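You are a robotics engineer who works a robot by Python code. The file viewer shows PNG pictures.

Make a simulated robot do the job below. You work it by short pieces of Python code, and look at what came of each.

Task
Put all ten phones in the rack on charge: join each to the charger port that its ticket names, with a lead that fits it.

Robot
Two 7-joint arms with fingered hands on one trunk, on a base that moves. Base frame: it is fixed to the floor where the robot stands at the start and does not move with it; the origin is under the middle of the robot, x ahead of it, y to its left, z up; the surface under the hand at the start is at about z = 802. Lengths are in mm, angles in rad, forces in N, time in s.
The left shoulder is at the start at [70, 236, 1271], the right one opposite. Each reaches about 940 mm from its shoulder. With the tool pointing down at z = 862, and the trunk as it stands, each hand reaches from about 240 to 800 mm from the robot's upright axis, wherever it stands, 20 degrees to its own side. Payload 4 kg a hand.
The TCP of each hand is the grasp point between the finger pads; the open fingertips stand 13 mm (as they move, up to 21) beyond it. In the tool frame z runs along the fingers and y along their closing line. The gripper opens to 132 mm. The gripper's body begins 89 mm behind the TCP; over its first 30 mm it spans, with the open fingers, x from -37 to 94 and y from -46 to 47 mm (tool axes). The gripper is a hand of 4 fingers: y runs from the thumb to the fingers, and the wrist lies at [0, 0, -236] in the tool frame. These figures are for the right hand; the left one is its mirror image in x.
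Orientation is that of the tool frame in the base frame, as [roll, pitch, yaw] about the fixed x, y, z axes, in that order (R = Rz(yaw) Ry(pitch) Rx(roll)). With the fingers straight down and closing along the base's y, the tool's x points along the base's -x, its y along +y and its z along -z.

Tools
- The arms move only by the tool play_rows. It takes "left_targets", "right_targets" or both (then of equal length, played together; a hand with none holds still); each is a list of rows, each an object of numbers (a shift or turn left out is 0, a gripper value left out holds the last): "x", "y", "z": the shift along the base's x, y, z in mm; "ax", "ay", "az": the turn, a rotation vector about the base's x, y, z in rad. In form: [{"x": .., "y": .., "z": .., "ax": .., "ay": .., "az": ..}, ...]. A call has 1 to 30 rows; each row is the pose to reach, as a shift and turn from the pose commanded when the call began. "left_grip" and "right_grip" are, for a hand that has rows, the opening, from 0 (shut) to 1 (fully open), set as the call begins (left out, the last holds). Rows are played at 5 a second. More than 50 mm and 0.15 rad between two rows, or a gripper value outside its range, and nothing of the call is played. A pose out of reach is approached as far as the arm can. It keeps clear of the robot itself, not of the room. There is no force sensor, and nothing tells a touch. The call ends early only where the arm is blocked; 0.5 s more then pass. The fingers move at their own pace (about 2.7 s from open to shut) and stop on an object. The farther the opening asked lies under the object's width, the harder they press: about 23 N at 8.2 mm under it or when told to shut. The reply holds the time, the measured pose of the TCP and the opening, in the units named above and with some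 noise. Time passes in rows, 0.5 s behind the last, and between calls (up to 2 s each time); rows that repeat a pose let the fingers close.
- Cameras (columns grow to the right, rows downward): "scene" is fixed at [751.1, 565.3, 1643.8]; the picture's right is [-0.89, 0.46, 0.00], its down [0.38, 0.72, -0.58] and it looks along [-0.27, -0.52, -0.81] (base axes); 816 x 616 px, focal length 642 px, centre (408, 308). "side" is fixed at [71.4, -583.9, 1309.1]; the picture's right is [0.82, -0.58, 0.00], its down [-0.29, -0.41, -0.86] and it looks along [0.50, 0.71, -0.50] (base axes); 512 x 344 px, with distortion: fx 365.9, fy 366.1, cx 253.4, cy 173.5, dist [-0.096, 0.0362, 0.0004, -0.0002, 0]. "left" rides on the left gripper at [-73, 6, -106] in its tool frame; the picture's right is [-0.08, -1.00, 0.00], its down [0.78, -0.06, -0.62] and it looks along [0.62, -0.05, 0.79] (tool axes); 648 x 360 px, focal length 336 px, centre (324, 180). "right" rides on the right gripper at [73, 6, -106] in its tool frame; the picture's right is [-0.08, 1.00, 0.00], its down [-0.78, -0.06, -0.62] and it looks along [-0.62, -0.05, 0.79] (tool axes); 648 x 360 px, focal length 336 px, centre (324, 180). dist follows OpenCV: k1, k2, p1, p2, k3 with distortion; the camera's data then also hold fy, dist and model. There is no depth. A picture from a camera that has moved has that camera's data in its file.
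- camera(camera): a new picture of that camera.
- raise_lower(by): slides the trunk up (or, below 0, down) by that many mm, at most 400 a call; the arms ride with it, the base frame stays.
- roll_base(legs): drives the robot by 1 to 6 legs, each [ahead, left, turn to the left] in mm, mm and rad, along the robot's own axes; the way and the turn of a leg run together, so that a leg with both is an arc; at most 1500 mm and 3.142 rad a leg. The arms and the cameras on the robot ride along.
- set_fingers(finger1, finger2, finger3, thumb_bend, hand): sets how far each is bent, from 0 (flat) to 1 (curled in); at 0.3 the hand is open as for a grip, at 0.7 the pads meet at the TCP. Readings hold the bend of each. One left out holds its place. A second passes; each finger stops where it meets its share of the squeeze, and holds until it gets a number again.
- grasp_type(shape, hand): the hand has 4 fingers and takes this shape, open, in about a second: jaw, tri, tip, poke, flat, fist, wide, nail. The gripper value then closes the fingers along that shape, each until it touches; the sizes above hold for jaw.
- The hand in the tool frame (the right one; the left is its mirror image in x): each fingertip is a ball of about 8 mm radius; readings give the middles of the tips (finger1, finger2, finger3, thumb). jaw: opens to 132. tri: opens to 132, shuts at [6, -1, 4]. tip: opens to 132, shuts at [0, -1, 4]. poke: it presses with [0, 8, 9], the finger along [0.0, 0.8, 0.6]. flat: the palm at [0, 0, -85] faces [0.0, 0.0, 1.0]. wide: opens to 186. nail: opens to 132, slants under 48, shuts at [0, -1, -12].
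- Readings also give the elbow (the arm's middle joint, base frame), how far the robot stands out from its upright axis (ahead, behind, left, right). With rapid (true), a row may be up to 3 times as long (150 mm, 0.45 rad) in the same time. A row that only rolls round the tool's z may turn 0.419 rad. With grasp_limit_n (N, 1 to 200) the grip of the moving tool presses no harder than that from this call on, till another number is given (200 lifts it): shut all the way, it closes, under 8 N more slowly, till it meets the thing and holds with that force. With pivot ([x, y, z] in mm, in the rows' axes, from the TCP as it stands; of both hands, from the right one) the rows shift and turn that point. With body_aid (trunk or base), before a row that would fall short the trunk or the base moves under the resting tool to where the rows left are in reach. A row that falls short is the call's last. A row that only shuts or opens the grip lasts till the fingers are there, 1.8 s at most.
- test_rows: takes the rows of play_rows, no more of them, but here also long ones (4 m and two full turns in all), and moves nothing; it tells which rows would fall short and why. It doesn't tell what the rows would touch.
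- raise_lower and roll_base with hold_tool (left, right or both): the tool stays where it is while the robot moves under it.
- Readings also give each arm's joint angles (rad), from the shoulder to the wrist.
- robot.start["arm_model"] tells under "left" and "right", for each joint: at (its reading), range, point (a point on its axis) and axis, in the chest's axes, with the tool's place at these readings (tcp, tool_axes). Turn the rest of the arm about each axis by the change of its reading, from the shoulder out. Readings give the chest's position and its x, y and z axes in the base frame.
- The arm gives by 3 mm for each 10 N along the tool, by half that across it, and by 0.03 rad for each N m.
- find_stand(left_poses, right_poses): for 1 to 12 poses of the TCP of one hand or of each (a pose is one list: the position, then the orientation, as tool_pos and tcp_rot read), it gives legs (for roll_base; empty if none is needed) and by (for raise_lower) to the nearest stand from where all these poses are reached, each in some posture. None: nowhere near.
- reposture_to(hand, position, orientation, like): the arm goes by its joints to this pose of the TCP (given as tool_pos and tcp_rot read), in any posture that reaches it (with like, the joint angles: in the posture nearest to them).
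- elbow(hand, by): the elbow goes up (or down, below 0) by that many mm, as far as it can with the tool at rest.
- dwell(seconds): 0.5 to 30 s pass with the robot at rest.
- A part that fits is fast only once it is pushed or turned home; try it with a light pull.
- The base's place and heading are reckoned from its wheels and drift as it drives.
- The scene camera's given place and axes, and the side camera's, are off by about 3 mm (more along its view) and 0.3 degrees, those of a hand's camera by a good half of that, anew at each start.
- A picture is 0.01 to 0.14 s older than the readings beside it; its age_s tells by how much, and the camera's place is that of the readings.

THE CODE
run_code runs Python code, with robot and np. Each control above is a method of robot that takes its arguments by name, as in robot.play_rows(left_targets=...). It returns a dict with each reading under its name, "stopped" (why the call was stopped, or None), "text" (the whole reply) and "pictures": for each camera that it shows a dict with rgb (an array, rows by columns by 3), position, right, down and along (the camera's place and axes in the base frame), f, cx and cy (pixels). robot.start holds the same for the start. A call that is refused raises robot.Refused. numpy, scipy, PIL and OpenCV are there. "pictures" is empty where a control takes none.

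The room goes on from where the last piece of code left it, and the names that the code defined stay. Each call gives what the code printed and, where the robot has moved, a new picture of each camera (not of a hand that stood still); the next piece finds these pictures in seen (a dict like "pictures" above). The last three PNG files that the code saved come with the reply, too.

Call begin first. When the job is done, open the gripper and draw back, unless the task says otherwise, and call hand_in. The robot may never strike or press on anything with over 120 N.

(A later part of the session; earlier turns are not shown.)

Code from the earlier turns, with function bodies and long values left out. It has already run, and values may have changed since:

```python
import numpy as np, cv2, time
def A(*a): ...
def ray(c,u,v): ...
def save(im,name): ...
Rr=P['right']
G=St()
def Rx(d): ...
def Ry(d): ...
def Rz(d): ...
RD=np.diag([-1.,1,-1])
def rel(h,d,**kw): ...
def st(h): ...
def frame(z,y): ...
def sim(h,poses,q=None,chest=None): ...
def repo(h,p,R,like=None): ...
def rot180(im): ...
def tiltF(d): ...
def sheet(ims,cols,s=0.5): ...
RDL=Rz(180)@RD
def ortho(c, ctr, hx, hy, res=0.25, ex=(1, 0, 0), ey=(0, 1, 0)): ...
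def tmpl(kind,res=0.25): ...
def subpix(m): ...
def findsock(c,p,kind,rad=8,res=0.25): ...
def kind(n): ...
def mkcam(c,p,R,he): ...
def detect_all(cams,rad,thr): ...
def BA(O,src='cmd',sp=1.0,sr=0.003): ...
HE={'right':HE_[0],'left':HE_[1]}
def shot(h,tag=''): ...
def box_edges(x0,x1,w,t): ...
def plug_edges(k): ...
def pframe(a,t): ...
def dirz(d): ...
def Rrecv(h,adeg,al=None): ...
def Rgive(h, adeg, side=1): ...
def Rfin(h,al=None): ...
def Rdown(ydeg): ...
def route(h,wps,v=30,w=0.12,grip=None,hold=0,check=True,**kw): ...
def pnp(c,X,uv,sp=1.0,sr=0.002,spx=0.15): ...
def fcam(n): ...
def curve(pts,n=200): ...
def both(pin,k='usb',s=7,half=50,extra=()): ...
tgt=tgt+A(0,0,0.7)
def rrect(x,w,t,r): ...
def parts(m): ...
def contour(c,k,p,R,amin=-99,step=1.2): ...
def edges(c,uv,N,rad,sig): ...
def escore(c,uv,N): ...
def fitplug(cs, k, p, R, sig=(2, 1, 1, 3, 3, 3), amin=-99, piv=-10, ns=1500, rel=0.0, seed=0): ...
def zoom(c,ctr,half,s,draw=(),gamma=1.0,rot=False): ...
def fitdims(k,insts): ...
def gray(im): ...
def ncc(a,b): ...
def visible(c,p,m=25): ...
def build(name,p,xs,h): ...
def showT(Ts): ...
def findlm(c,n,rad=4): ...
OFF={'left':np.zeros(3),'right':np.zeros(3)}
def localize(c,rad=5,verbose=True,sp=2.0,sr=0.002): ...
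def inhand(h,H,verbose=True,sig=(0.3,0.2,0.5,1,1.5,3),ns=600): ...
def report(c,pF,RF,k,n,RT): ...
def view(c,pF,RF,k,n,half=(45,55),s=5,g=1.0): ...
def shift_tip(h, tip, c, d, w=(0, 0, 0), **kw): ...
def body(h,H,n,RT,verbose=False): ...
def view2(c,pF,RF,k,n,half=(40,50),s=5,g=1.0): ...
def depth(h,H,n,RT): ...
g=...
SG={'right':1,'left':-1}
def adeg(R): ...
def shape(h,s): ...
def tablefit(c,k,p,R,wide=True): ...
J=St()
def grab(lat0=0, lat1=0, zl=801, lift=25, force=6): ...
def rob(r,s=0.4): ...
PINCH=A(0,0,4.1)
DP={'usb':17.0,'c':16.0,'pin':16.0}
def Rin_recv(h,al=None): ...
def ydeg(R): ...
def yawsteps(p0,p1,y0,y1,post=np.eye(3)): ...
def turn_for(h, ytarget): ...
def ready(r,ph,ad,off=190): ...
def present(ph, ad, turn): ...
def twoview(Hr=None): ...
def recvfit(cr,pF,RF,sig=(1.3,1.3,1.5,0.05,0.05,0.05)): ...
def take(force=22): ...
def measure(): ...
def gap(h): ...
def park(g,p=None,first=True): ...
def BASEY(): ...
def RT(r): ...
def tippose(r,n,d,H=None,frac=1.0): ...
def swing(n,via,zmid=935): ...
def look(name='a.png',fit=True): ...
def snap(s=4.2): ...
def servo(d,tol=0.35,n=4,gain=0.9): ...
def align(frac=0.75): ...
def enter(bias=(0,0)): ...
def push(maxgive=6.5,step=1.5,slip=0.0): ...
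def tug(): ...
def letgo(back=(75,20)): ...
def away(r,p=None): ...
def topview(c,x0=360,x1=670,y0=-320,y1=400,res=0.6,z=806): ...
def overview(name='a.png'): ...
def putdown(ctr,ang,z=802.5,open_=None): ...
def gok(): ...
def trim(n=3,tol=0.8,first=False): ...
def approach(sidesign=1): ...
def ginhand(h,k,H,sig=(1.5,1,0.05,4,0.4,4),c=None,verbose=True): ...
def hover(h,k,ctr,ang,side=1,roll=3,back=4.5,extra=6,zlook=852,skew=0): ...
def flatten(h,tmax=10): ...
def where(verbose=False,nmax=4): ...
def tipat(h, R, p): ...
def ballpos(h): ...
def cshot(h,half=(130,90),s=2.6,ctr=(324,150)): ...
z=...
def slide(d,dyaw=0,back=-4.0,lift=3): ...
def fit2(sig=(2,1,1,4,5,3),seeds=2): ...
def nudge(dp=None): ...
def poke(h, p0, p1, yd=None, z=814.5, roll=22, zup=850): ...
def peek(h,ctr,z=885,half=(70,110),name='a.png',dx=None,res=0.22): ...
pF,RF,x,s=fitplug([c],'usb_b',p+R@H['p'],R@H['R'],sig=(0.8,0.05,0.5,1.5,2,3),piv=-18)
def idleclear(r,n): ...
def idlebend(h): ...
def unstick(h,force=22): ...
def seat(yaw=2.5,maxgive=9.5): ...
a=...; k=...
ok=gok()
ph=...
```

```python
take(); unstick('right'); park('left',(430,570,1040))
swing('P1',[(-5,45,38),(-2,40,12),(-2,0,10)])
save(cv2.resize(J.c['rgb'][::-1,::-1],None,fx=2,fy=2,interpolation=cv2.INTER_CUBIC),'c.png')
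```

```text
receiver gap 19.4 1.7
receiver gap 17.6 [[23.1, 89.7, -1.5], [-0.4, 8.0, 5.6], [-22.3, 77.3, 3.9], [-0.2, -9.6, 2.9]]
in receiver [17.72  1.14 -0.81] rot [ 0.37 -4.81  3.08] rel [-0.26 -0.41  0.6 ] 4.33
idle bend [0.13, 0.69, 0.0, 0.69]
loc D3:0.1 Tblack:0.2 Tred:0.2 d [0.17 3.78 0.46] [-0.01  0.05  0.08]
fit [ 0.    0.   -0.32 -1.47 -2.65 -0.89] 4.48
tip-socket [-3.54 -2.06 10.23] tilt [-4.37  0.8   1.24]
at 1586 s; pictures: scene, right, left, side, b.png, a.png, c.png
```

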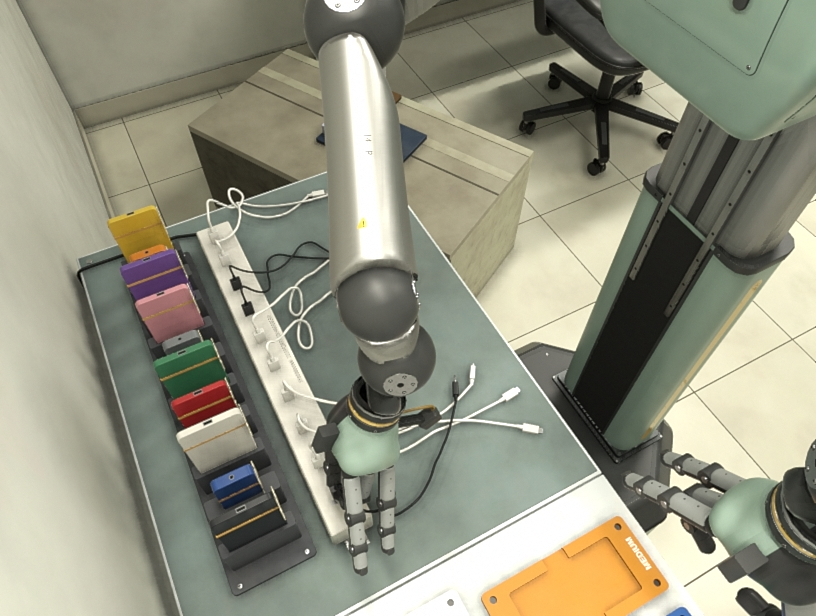

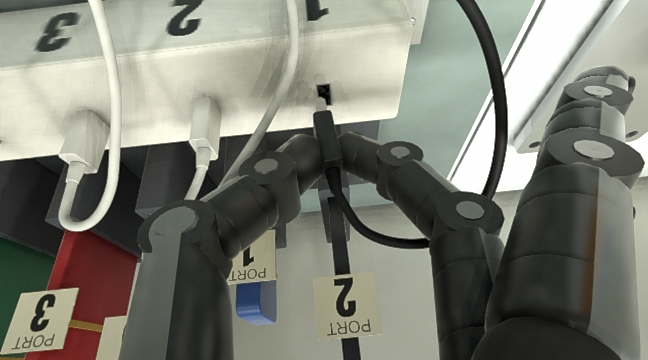

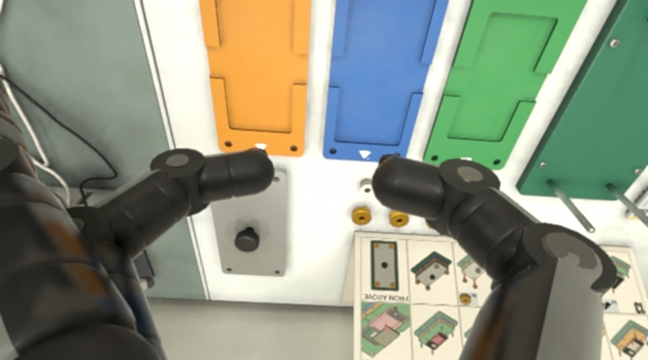

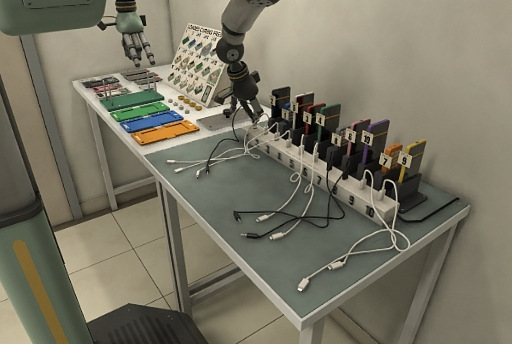

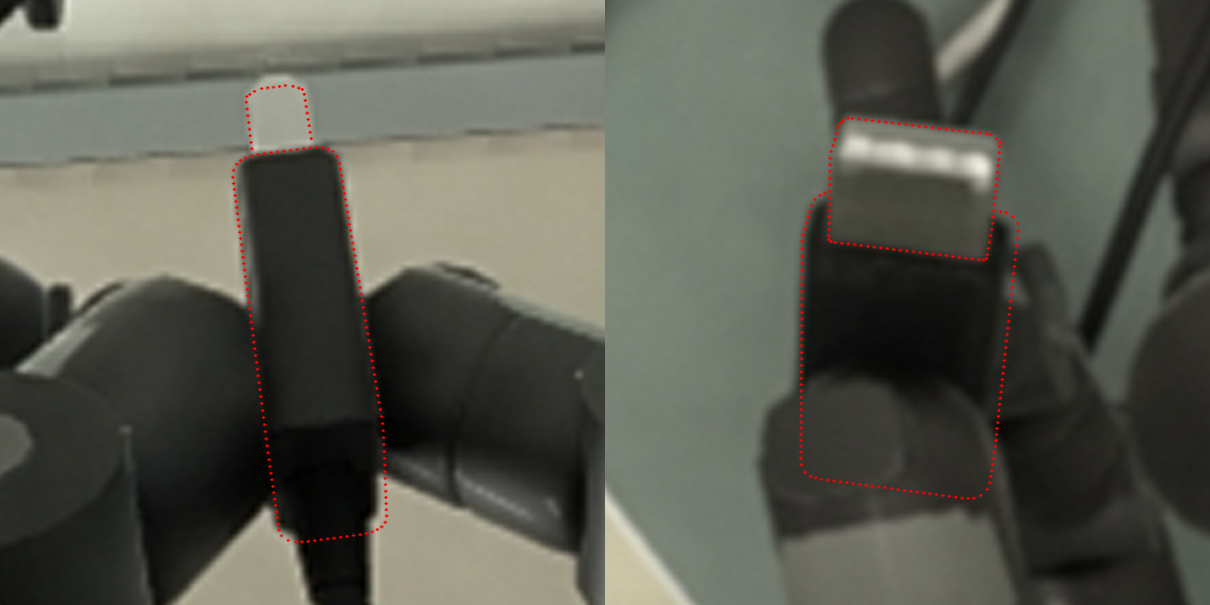

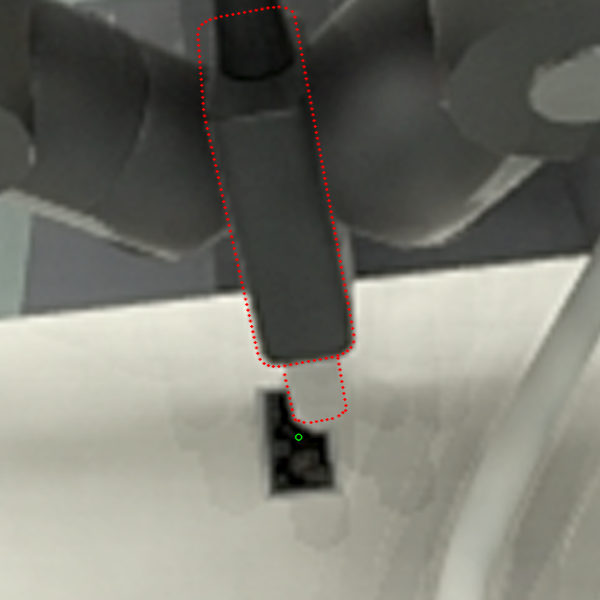

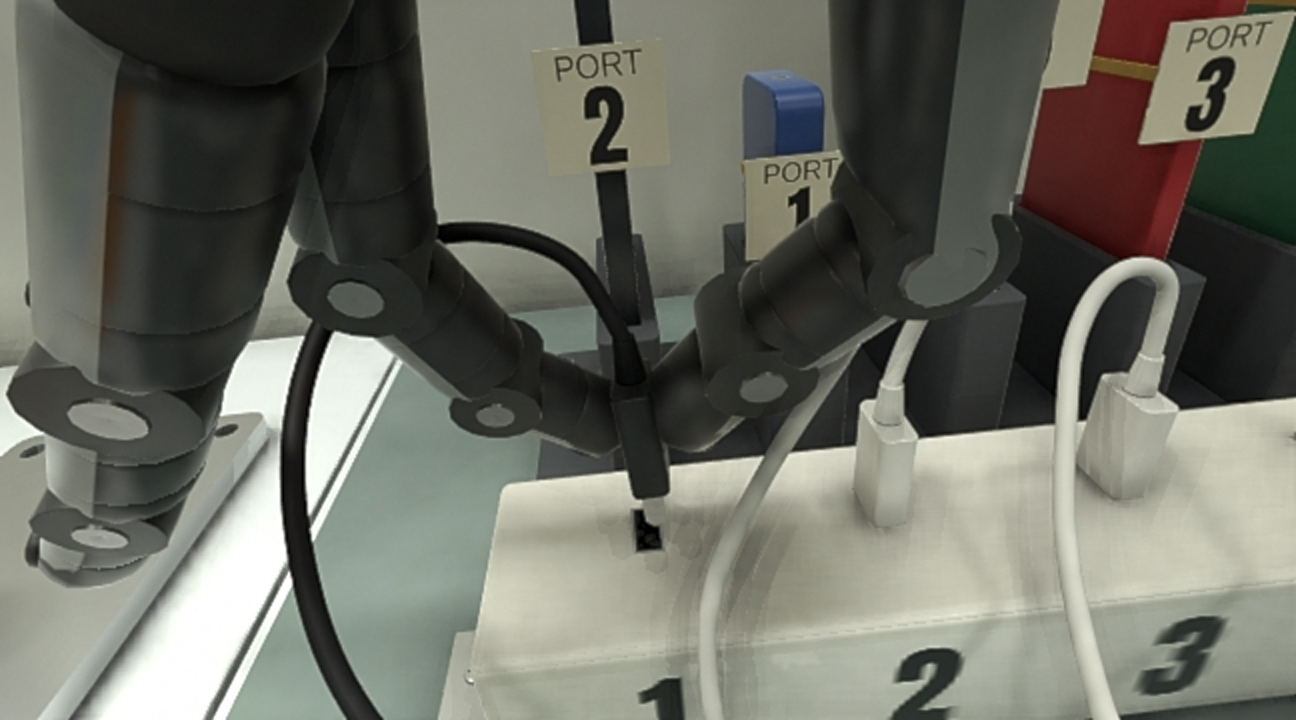

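```python
align(); enter(bias=(0.1,0))
```

```text
loc D2:0.1 Tblack:0.1 d [-0.32  2.52  0.53] [-0.09  0.03  0.06]
fit [-0.    0.01 -0.   -0.15 -0.76 -0.73] 4.78
tip-socket [-2.9  -0.07  4.83] tilt [-2.58  1.07  0.26]
at [-1.2   0.33  1.33] lag [-0.01  2.6   0.48] n 2
at [ 0.54 -0.21 -0.58] lag [-0.61  2.21  0.49] n 2
in  [ 0.38 -0.08 -1.77] give [-0.76 -0.43  0.81]
at 1593 s; pictures: scene, right, side, a.png
```

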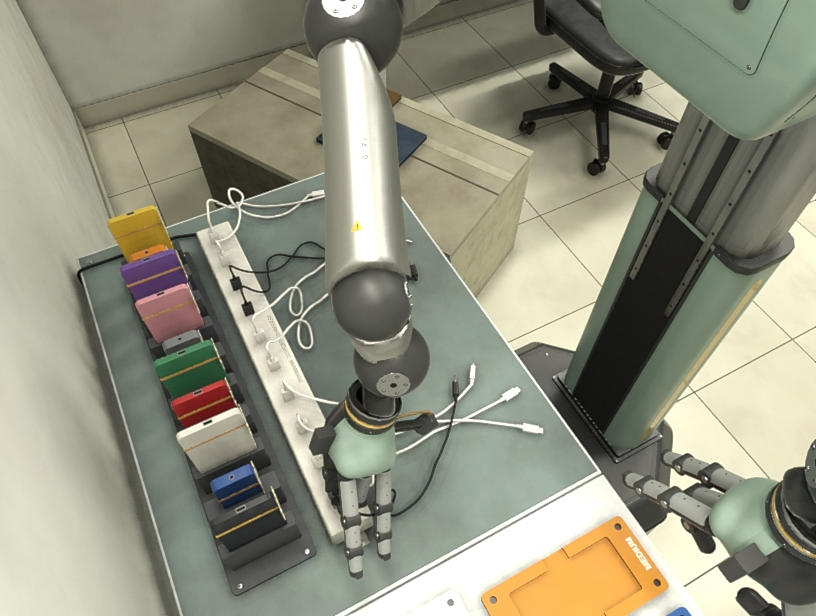

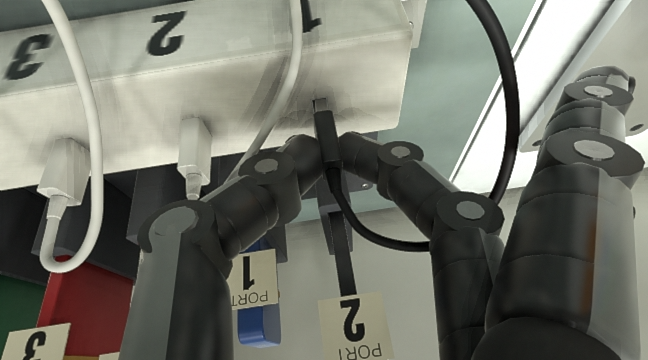

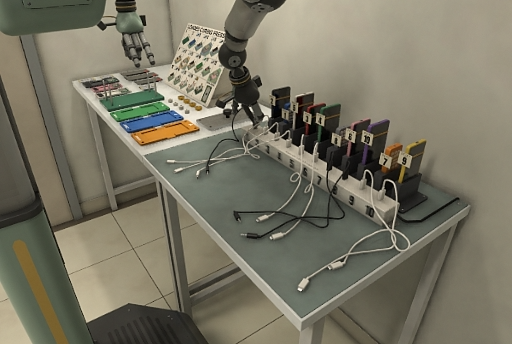

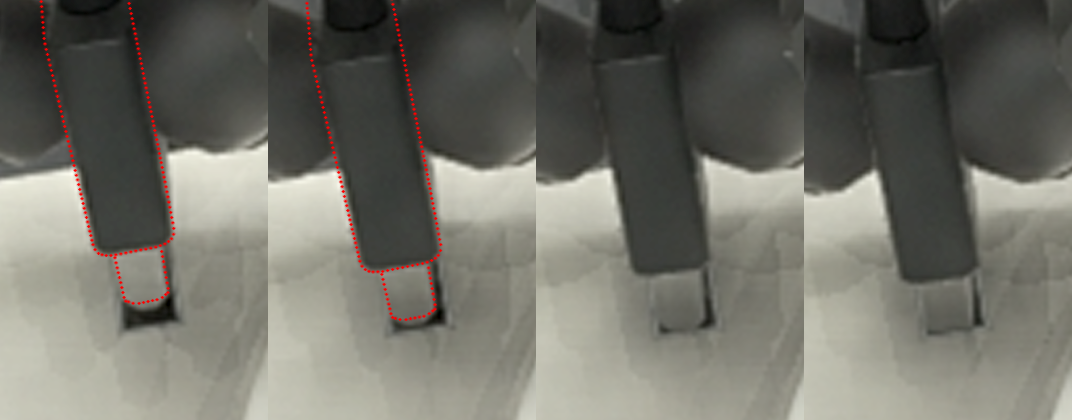

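```python
if seat(): letgo(); away('right',(480,-40,1020)); overview()
```

```text
push [ 1.17 -0.43 -2.67] give 1.4
push [ 0.93 -0.27 -3.11] give 2.5
push [ 0.85 -0.14 -3.74] give 3.3
push [ 0.79 -0.12 -4.5 ] give 4.1
push [ 0.95 -0.1  -5.56] give 4.5
push [ 1.33 -0.36 -6.66] give 4.9
push [ 0.07 -0.05 -5.8 ] give 7.3
push [  0.85  -0.37 -10.24] give 4.3
push [  0.58  -0.19 -10.68] give 5.4
relaxed [  0.21  -0.37 -10.05] give [ 1.36 -1.    0.64]
seated True
tug: rose 0.33 give [ 1.27 -0.95 -1.03]
at 1616 s; pictures: scene, right, side, b.png, c.png, a.png
```

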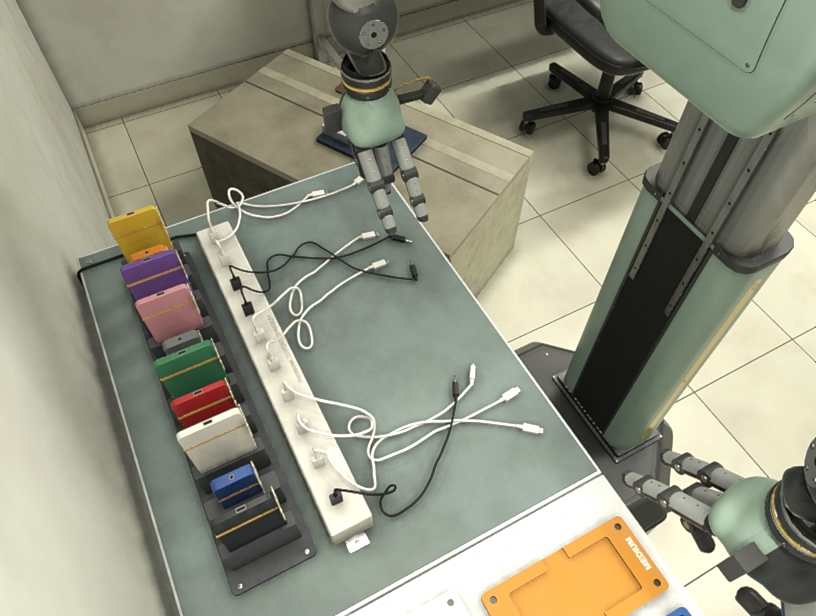

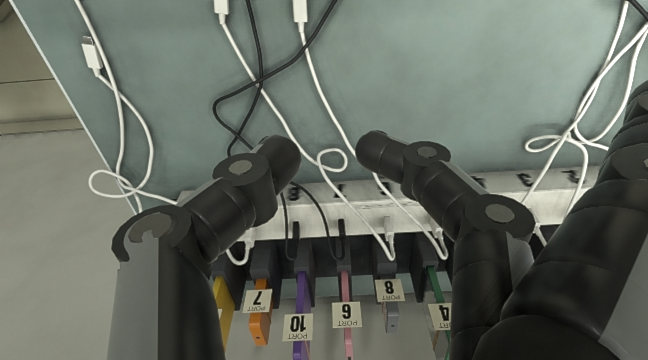

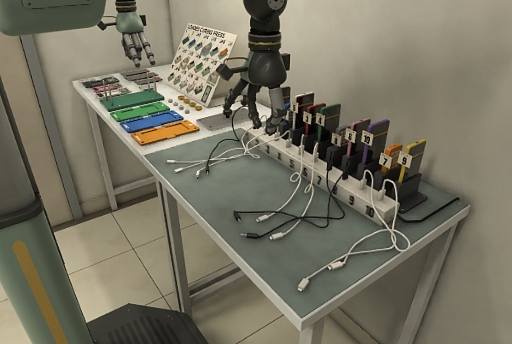

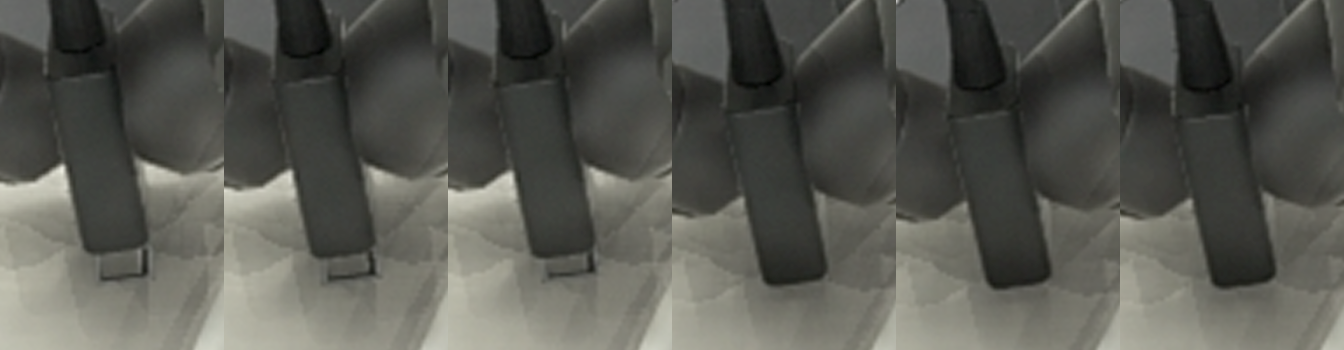

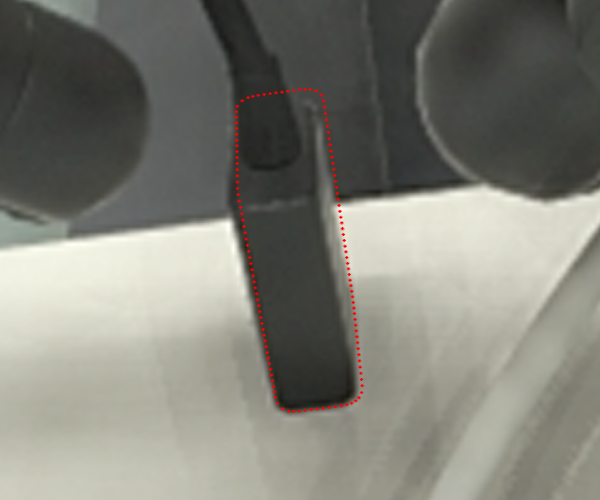

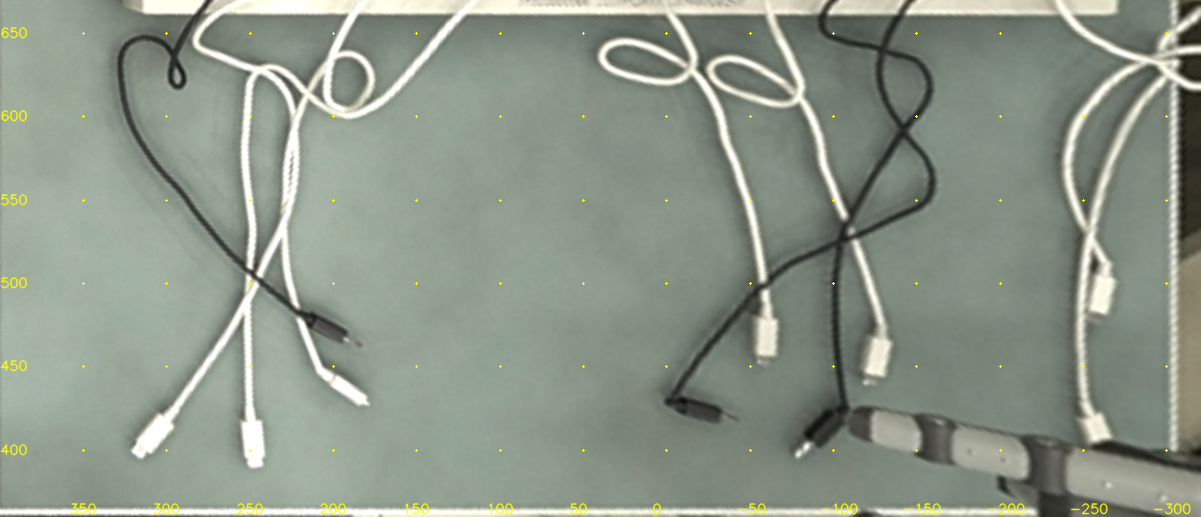

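```python
p,Rc=HE['right']; cc=dict(position=p,right=Rc[:,0],down=Rc[:,1],along=Rc[:,2],f=J.c['f'],cx=J.c['cx'],cy=J.c['cy'])
def onx(u,v,x):
    o,d=ray(cc,u,v); return o+d*(x-o[0])/d[0]
for n,(u,v,r) in dict(th_mid=(175,222,36),th_dist=(265,166,24),f_dist=(398,153,23),f_mid=(467,210,33),th_tip=(300,152,18)).items():
    q=onx(u,v,11 if 'tip' not in n else 0); print(n,q,'r',np.linalg.norm(onx(u+r,v,11)-onx(u,v,11)).round(1))
# look at the phones from above with the right camera
route('right',[((690,60,1100),Ry(-15)@RD)],v=30,grip=0.6,hold=1); c=localize(shot('right'))
save(cv2.resize(c['rgb'][::-1,::-1],None,fx=2,fy=2,interpolation=cv2.INTER_CUBIC),'a.png')
```

```text
th_mid [ 11.   -42.27 -40.18] r 10.5
th_dist [ 11.   -20.26 -15.78] r 8.2
f_dist [ 11.    24.19 -13.04] r 7.4
f_mid [ 11.    37.39 -41.71] r 8.3
th_tip [  0.   -11.21   8.24] r 6.3
loc yellow:0.1 orange:0.1 purple:0.1 pink:0.1 grey:0.2 green:0.0 red:0.1 white:0.1 blue:0.1 Tblack:0.1 Tblue:0.1 Twhite:0.1 Tred:0.1 Tgreen:0.0 Tgrey:0.1 Tpink:0.2 Tpurple:0.2 Torange:0.1 Tyellow:0.1 d [0.87 3.17 0.39] [ 0.03 -0.03  0.03]
at 1618 s; pictures: scene, right, side, a.png
```

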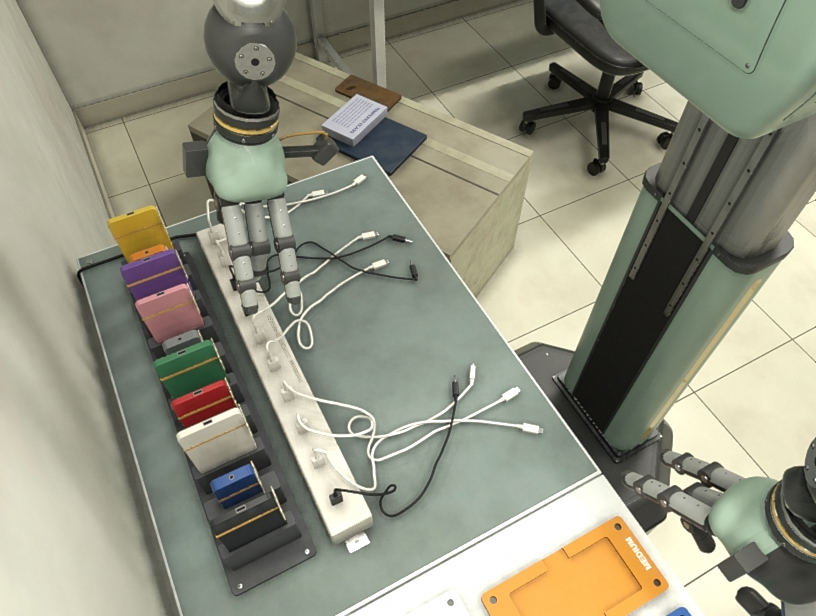

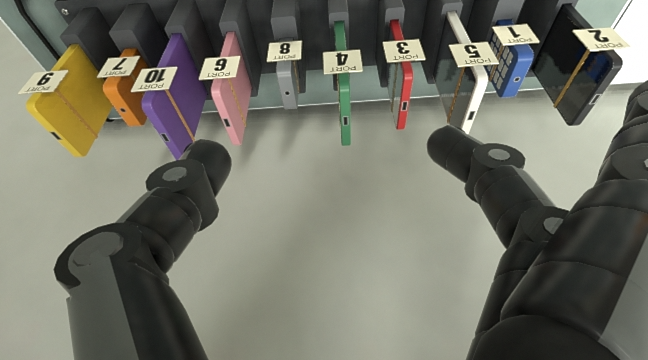

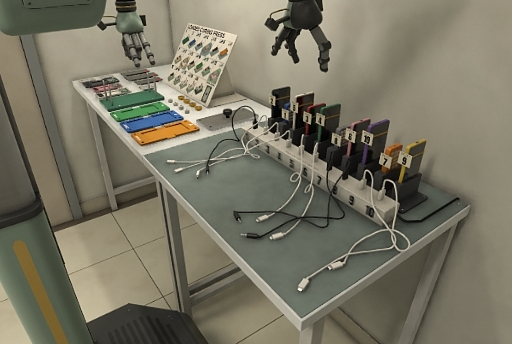

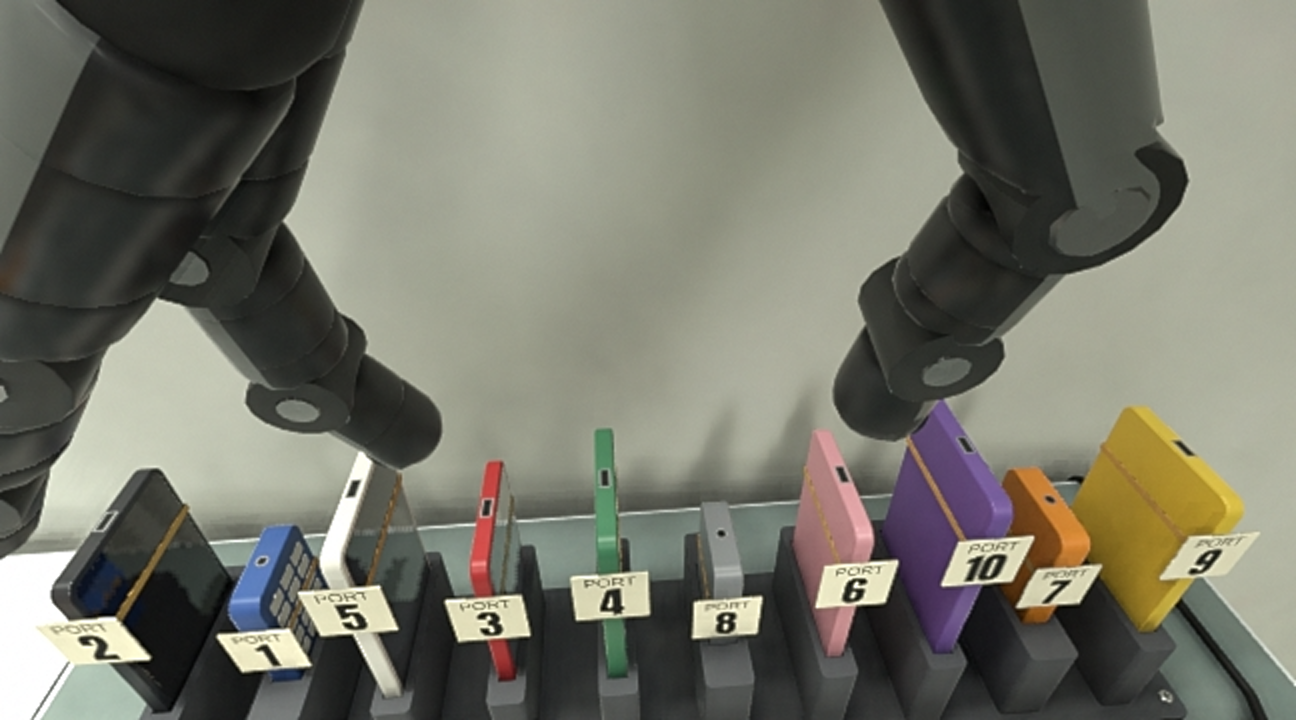

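```python
OFF['right']=A(0.3,3.1,0.3); OFF['left']=OFF['right'].copy(); cPH=c
route('right',[((500,-40,1030),RD)],v=35,grip=0.16)
route('left',[((450,230,930),RDL)],v=35)
hover('left','pin',(472,200),245,side=1,roll=3,back=3.5,extra=6)
```

```text
look [467.64 192.61 804.98] 241.41423586522467 4.16
hover [468.82 191.25 805.  ] 240.64494778946928 3.66 [ 0.63  1.82 -0.   -1.9  -0.03 -0.77]
at 1630 s; pictures: scene, right, left, side, a.png
```

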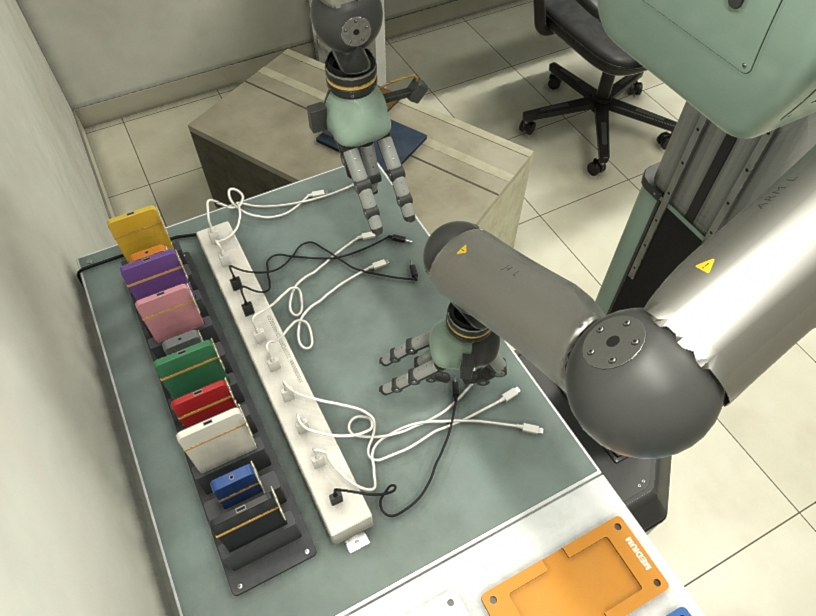

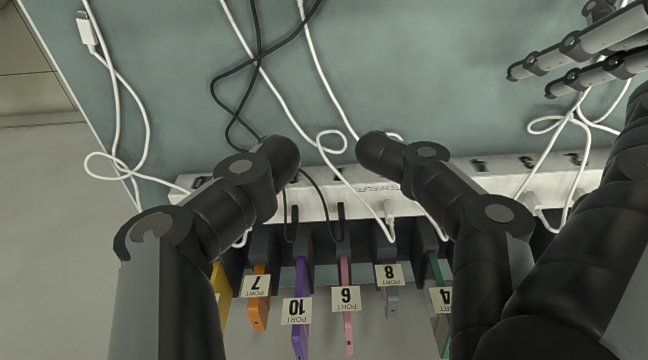

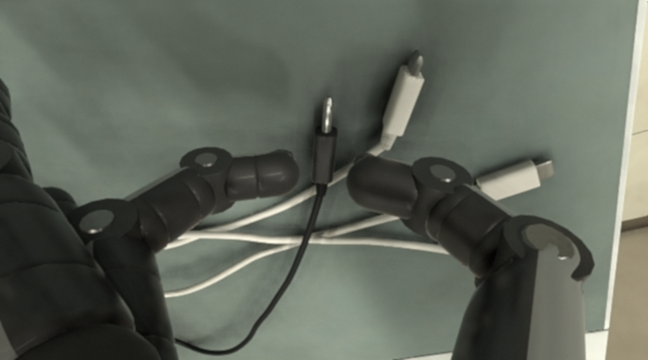

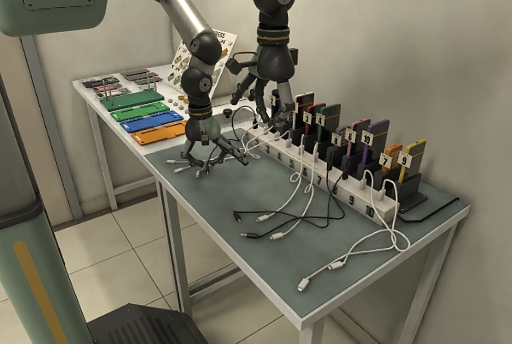

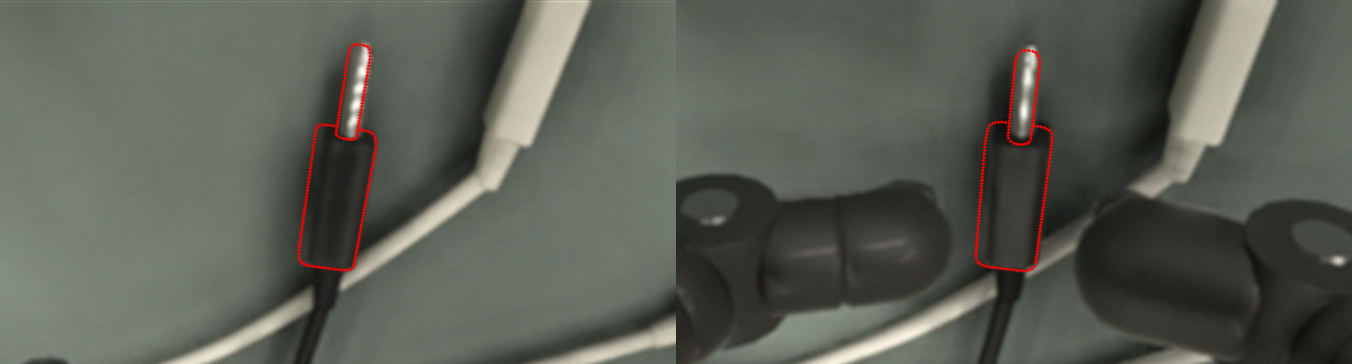

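```python
grab(0,0,zmax=805.5); print(gok(),G.last['left_fingertips'])
```

```text
landed z 801.0
closed 5.8 z 800.4
in giver [-3.13 -2.66 -2.56] rot [ 0.01  0.29 -3.36] 3.46 w 5.5
True [[-22.1, 89.8, -2.4], [0.0, 9.4, -11.5], [22.9, 91.2, -3.1], [-0.8, -12.3, -13.7]]
at 1636 s; pictures: scene, left, side, b.png
```

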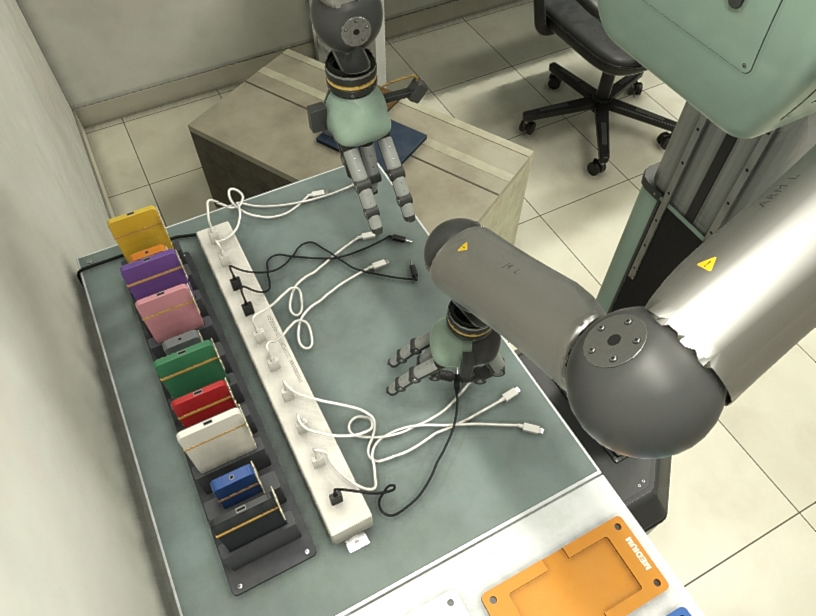

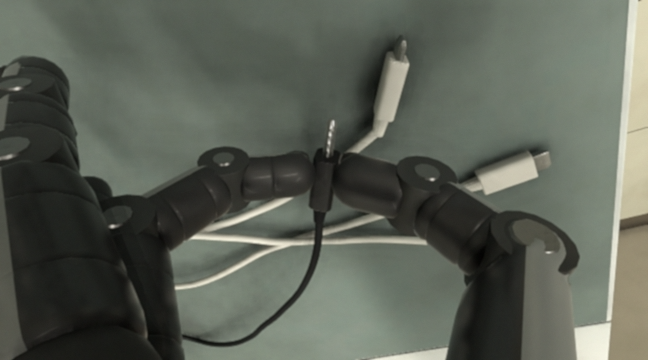

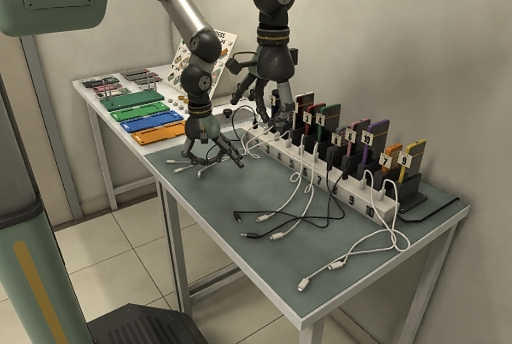

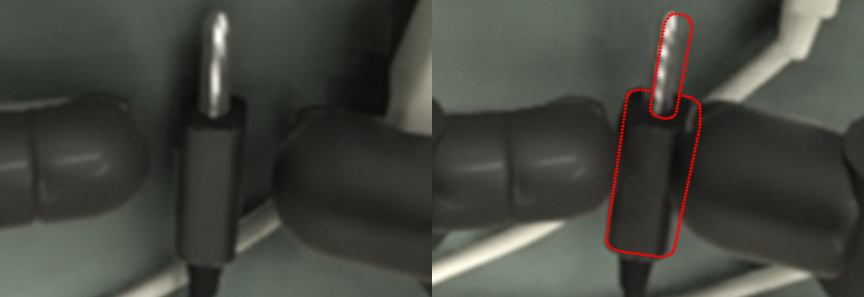

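```python
J.Hg['p'][1]=-1.5; J.Hg['R']=Rx(J.roll)@pframe([-1,0,0],[0,0,-1])
ph=A(505,250,945); ready('right',ph,55); present(ph,55,-1)
g='left'; r='right'; k='pin'
cg,pF,RF,Hg=ginhand(g,k,J.Hg,sig=(1,0.7,0.05,2,0.4,3))
a=RF[:,0]; Rr=RF@Rin_recv(r).T; tgt=pF-DP[k]*a-Rr@PINCH+RF[:,2]*1.0; cs=Rr[:,0]*SG[r]; z=Rr[:,2]
route(r,[(tgt-85*z+24*cs,Rr)],v=25,grip=0.16); route(r,[(tgt-28*z+24*cs,Rr)],v=8,hold=2)
J.Hg=Hg; fit2(sig=(1.5,1,1.2,5,6,3),seeds=3)
```

```text
left hand would fall short: row 5 (row 5: joint 5, 7 at its end (1 is at the shoulder); short by 5.0 mm and 2.618 rad; another posture of the arm reaches the last pose; with body_aid the robot looks for a place from which the rows are in reach)
left fingertips at the last pose, as now bent (base frame): [[446.0, 320.0, 952.0], [498.0, 255.0, 956.0], [419.0, 283.0, 952.0], [517.0, 242.0, 956.0]]
Traceback (most recent call last):
  File "code175", line 2, in <module>
    ph=A(505,250,945); ready('right',ph,55); present(ph,55,-1)
                                             ~~~~~~~^^^^^^^^^^
RuntimeError: route not in reach
at 1647 s; pictures: scene, right, side
```

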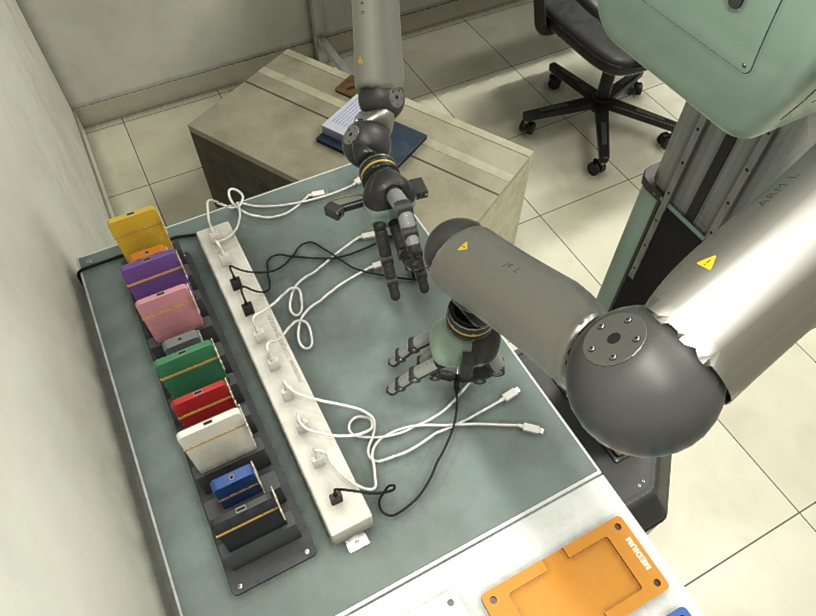

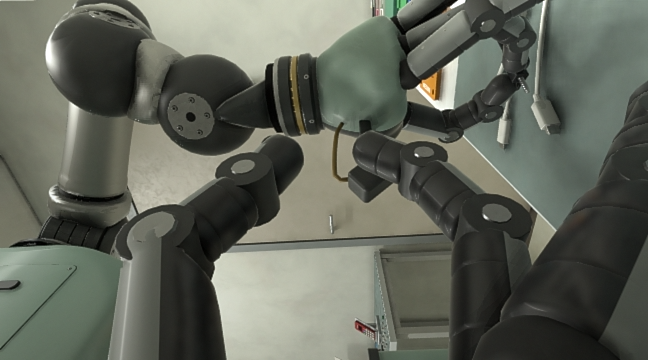

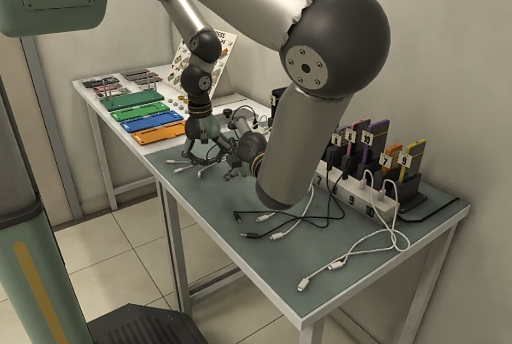

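```python
st('left'); rel('right',(0,-50,10),v=20)
present(ph,55,+1)
g='left'; r='right'; k='pin'
cg,pF,RF,Hg=ginhand(g,k,J.Hg,sig=(1,0.7,0.05,2,0.4,3))
a=RF[:,0]; Rr=RF@Rin_recv(r).T; tgt=pF-DP[k]*a-Rr@PINCH+RF[:,2]*1.0; cs=Rr[:,0]*SG[r]; z=Rr[:,2]
route(r,[(tgt-85*z+24*cs,Rr)],v=25,grip=0.16); route(r,[(tgt-35*z+24*cs,Rr)],v=8,hold=2)
J.Hg=Hg; fit2(sig=(1.5,1,1.2,5,6,3),seeds=3)
```

```text
left p [470.4 196.6 823.2] err [ 0.64  1.23 -1.8 ] rerr [0.13 0.11 0.09] w 5.1 q [1.203, 0.215, -2.063, 1.745, -1.031, -0.496, 2.545] elb [505.1, 452.6, 1266.5]
left hand would fall short: row 2, 3, 4 (row 2: joint 5, 7 at its end (1 is at the shoulder); short by 22.0 mm and 0.541 rad; another posture of the arm reaches the last pose; with body_aid the robot looks for a place from which the rows are in reach)
left fingertips at the last pose, as now bent (base frame): [[446.0, 320.0, 952.0], [498.0, 255.0, 956.0], [419.0, 283.0, 952.0], [517.0, 242.0, 956.0]]
Traceback (most recent call last):
  File "code176", line 2, in <module>
    present(ph,55,+1)
    ~~~~~~~^^^^^^^^^^
RuntimeError: route not in reach
at 1648 s; pictures: scene, right, side
```

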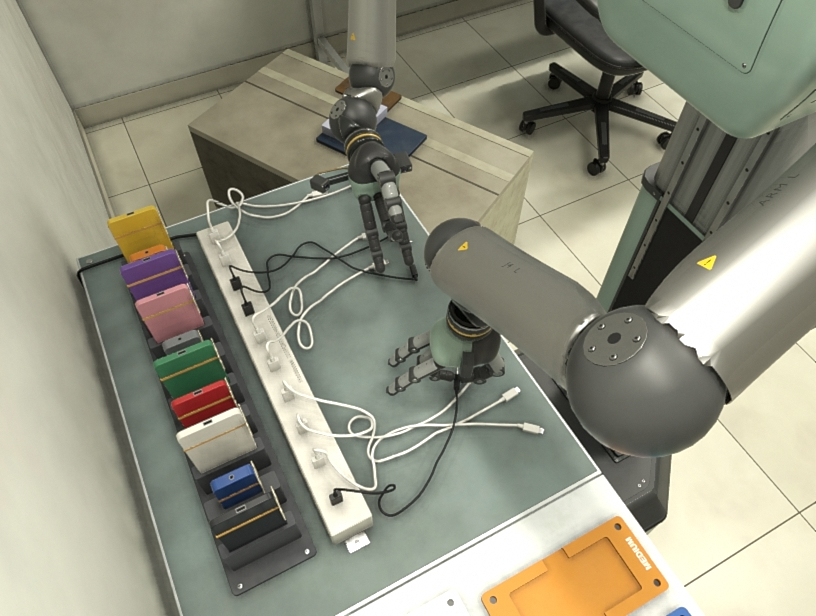

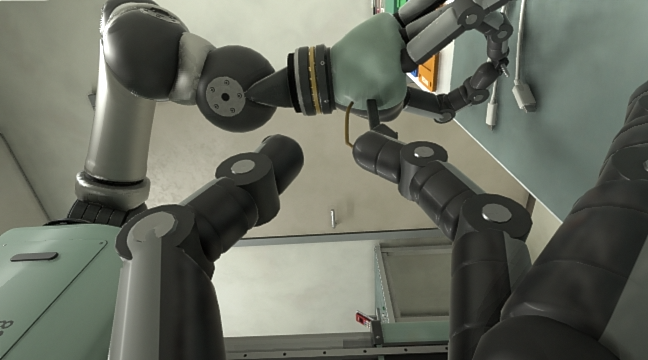

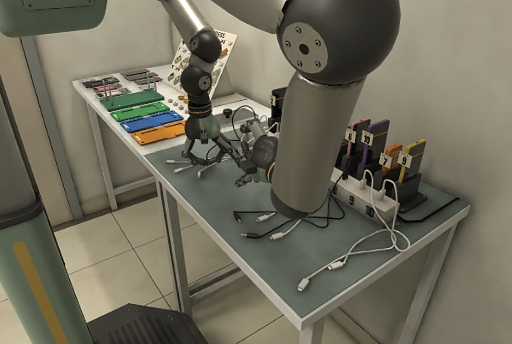

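```python
p0,R0=G.cmd['left']; route('left',[((478,205,870),R0),((485,215,885),Rz(-60)@R0)],v=12,w=0.09)
present(ph,55,-1)
g='left'; r='right'; k='pin'
cg,pF,RF,Hg=ginhand(g,k,J.Hg,sig=(1,0.7,0.05,2,0.4,3))
a=RF[:,0]; Rr=RF@Rin_recv(r).T; tgt=pF-DP[k]*a-Rr@PINCH+RF[:,2]*1.0; cs=Rr[:,0]*SG[r]; z=Rr[:,2]
route(r,[(tgt-85*z+24*cs,Rr)],v=25,grip=0.16); route(r,[(tgt-35*z+24*cs,Rr)],v=8,hold=2)
J.Hg=Hg; fit2(sig=(1.5,1,1.2,5,6,3),seeds=3)
```

```text
in giver [-3.86 -1.69 -2.57] rot [-0.17  0.02  1.12] 2.31 w 3.7
fit2 [ 1.22 -0.96  1.03 -0.3  -6.04 -1.45  0.43  0.54  0.32] 2.69 giver [-5.07 -2.67 -4.19] pinch in plug [-40.84 -37.4    3.05] rot [-0.41 -5.97 -1.12]
at 1662 s; pictures: scene, right, left, side, a.png
```

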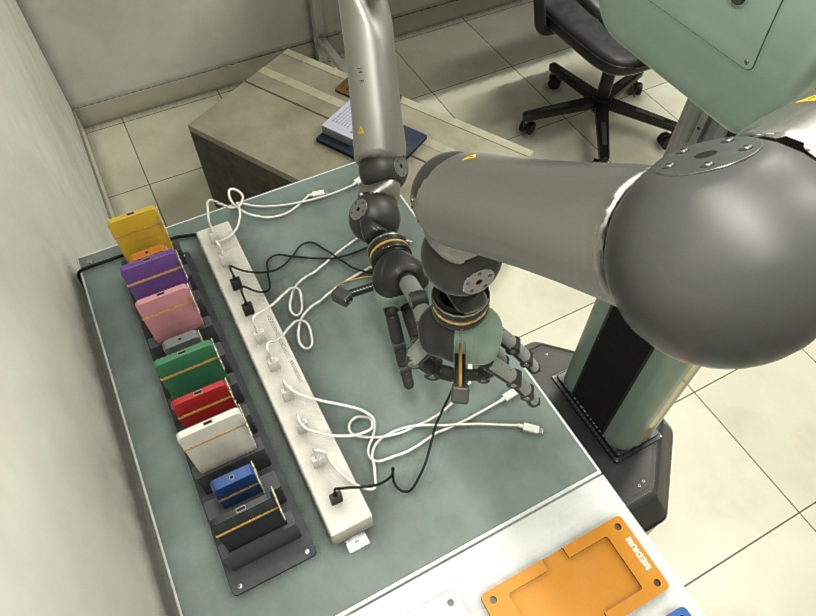

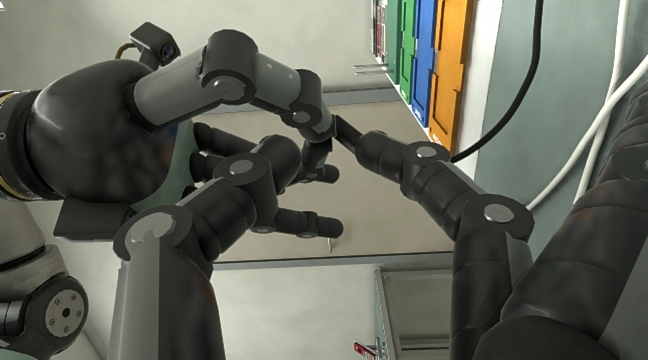

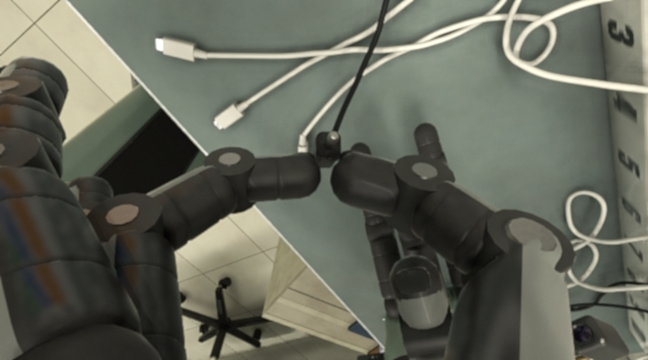

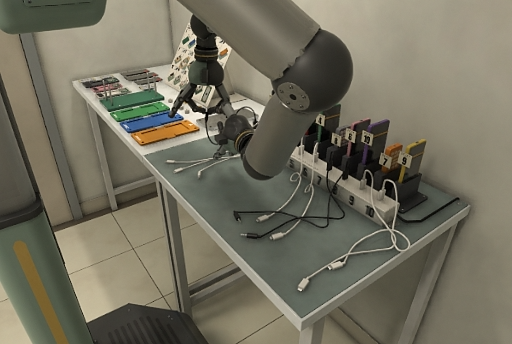

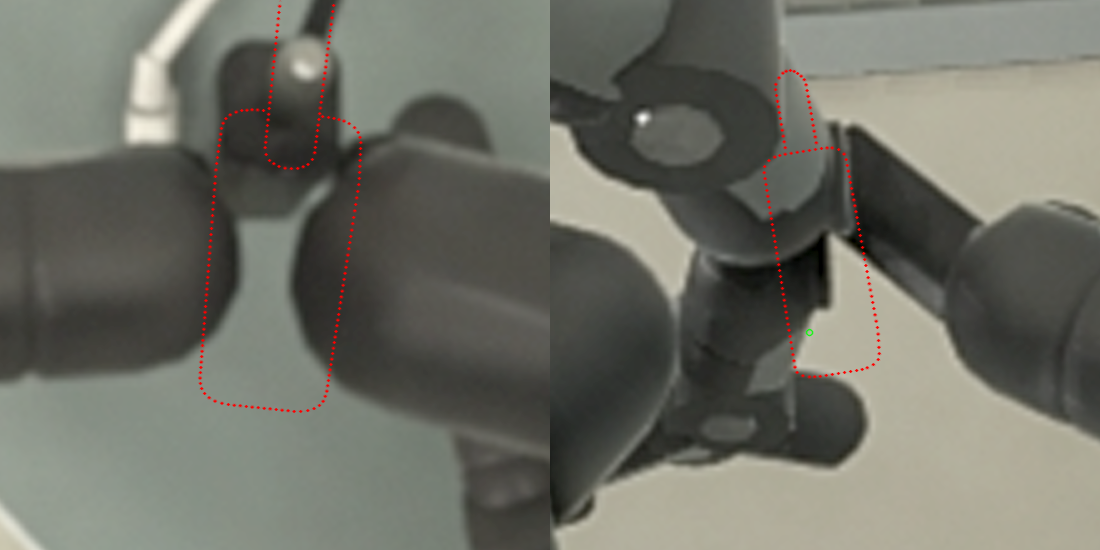

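```python
p0,R0=G.cmd['right']; route('right',[(p0-R0[:,2]*130+A(0,0,25),R0)],v=30)
p0,R0=G.cmd['left']; route('left',[((495,215,870),Rz(35)@R0),((480,160,845),Rz(95)@R0),((465,125,835),Rz(150)@R0)],v=14,w=0.11,hold=1)
im=zoom(shot('left'),(324,170),(80,55),3.5); print(G.last['left_width'],G.last['left_bend']); save(im,'a.png')
```

```text
2.7 [0.26, 0.75, 0.22, 0.87]
at 1669 s; pictures: scene, right, left, side, a.png
```

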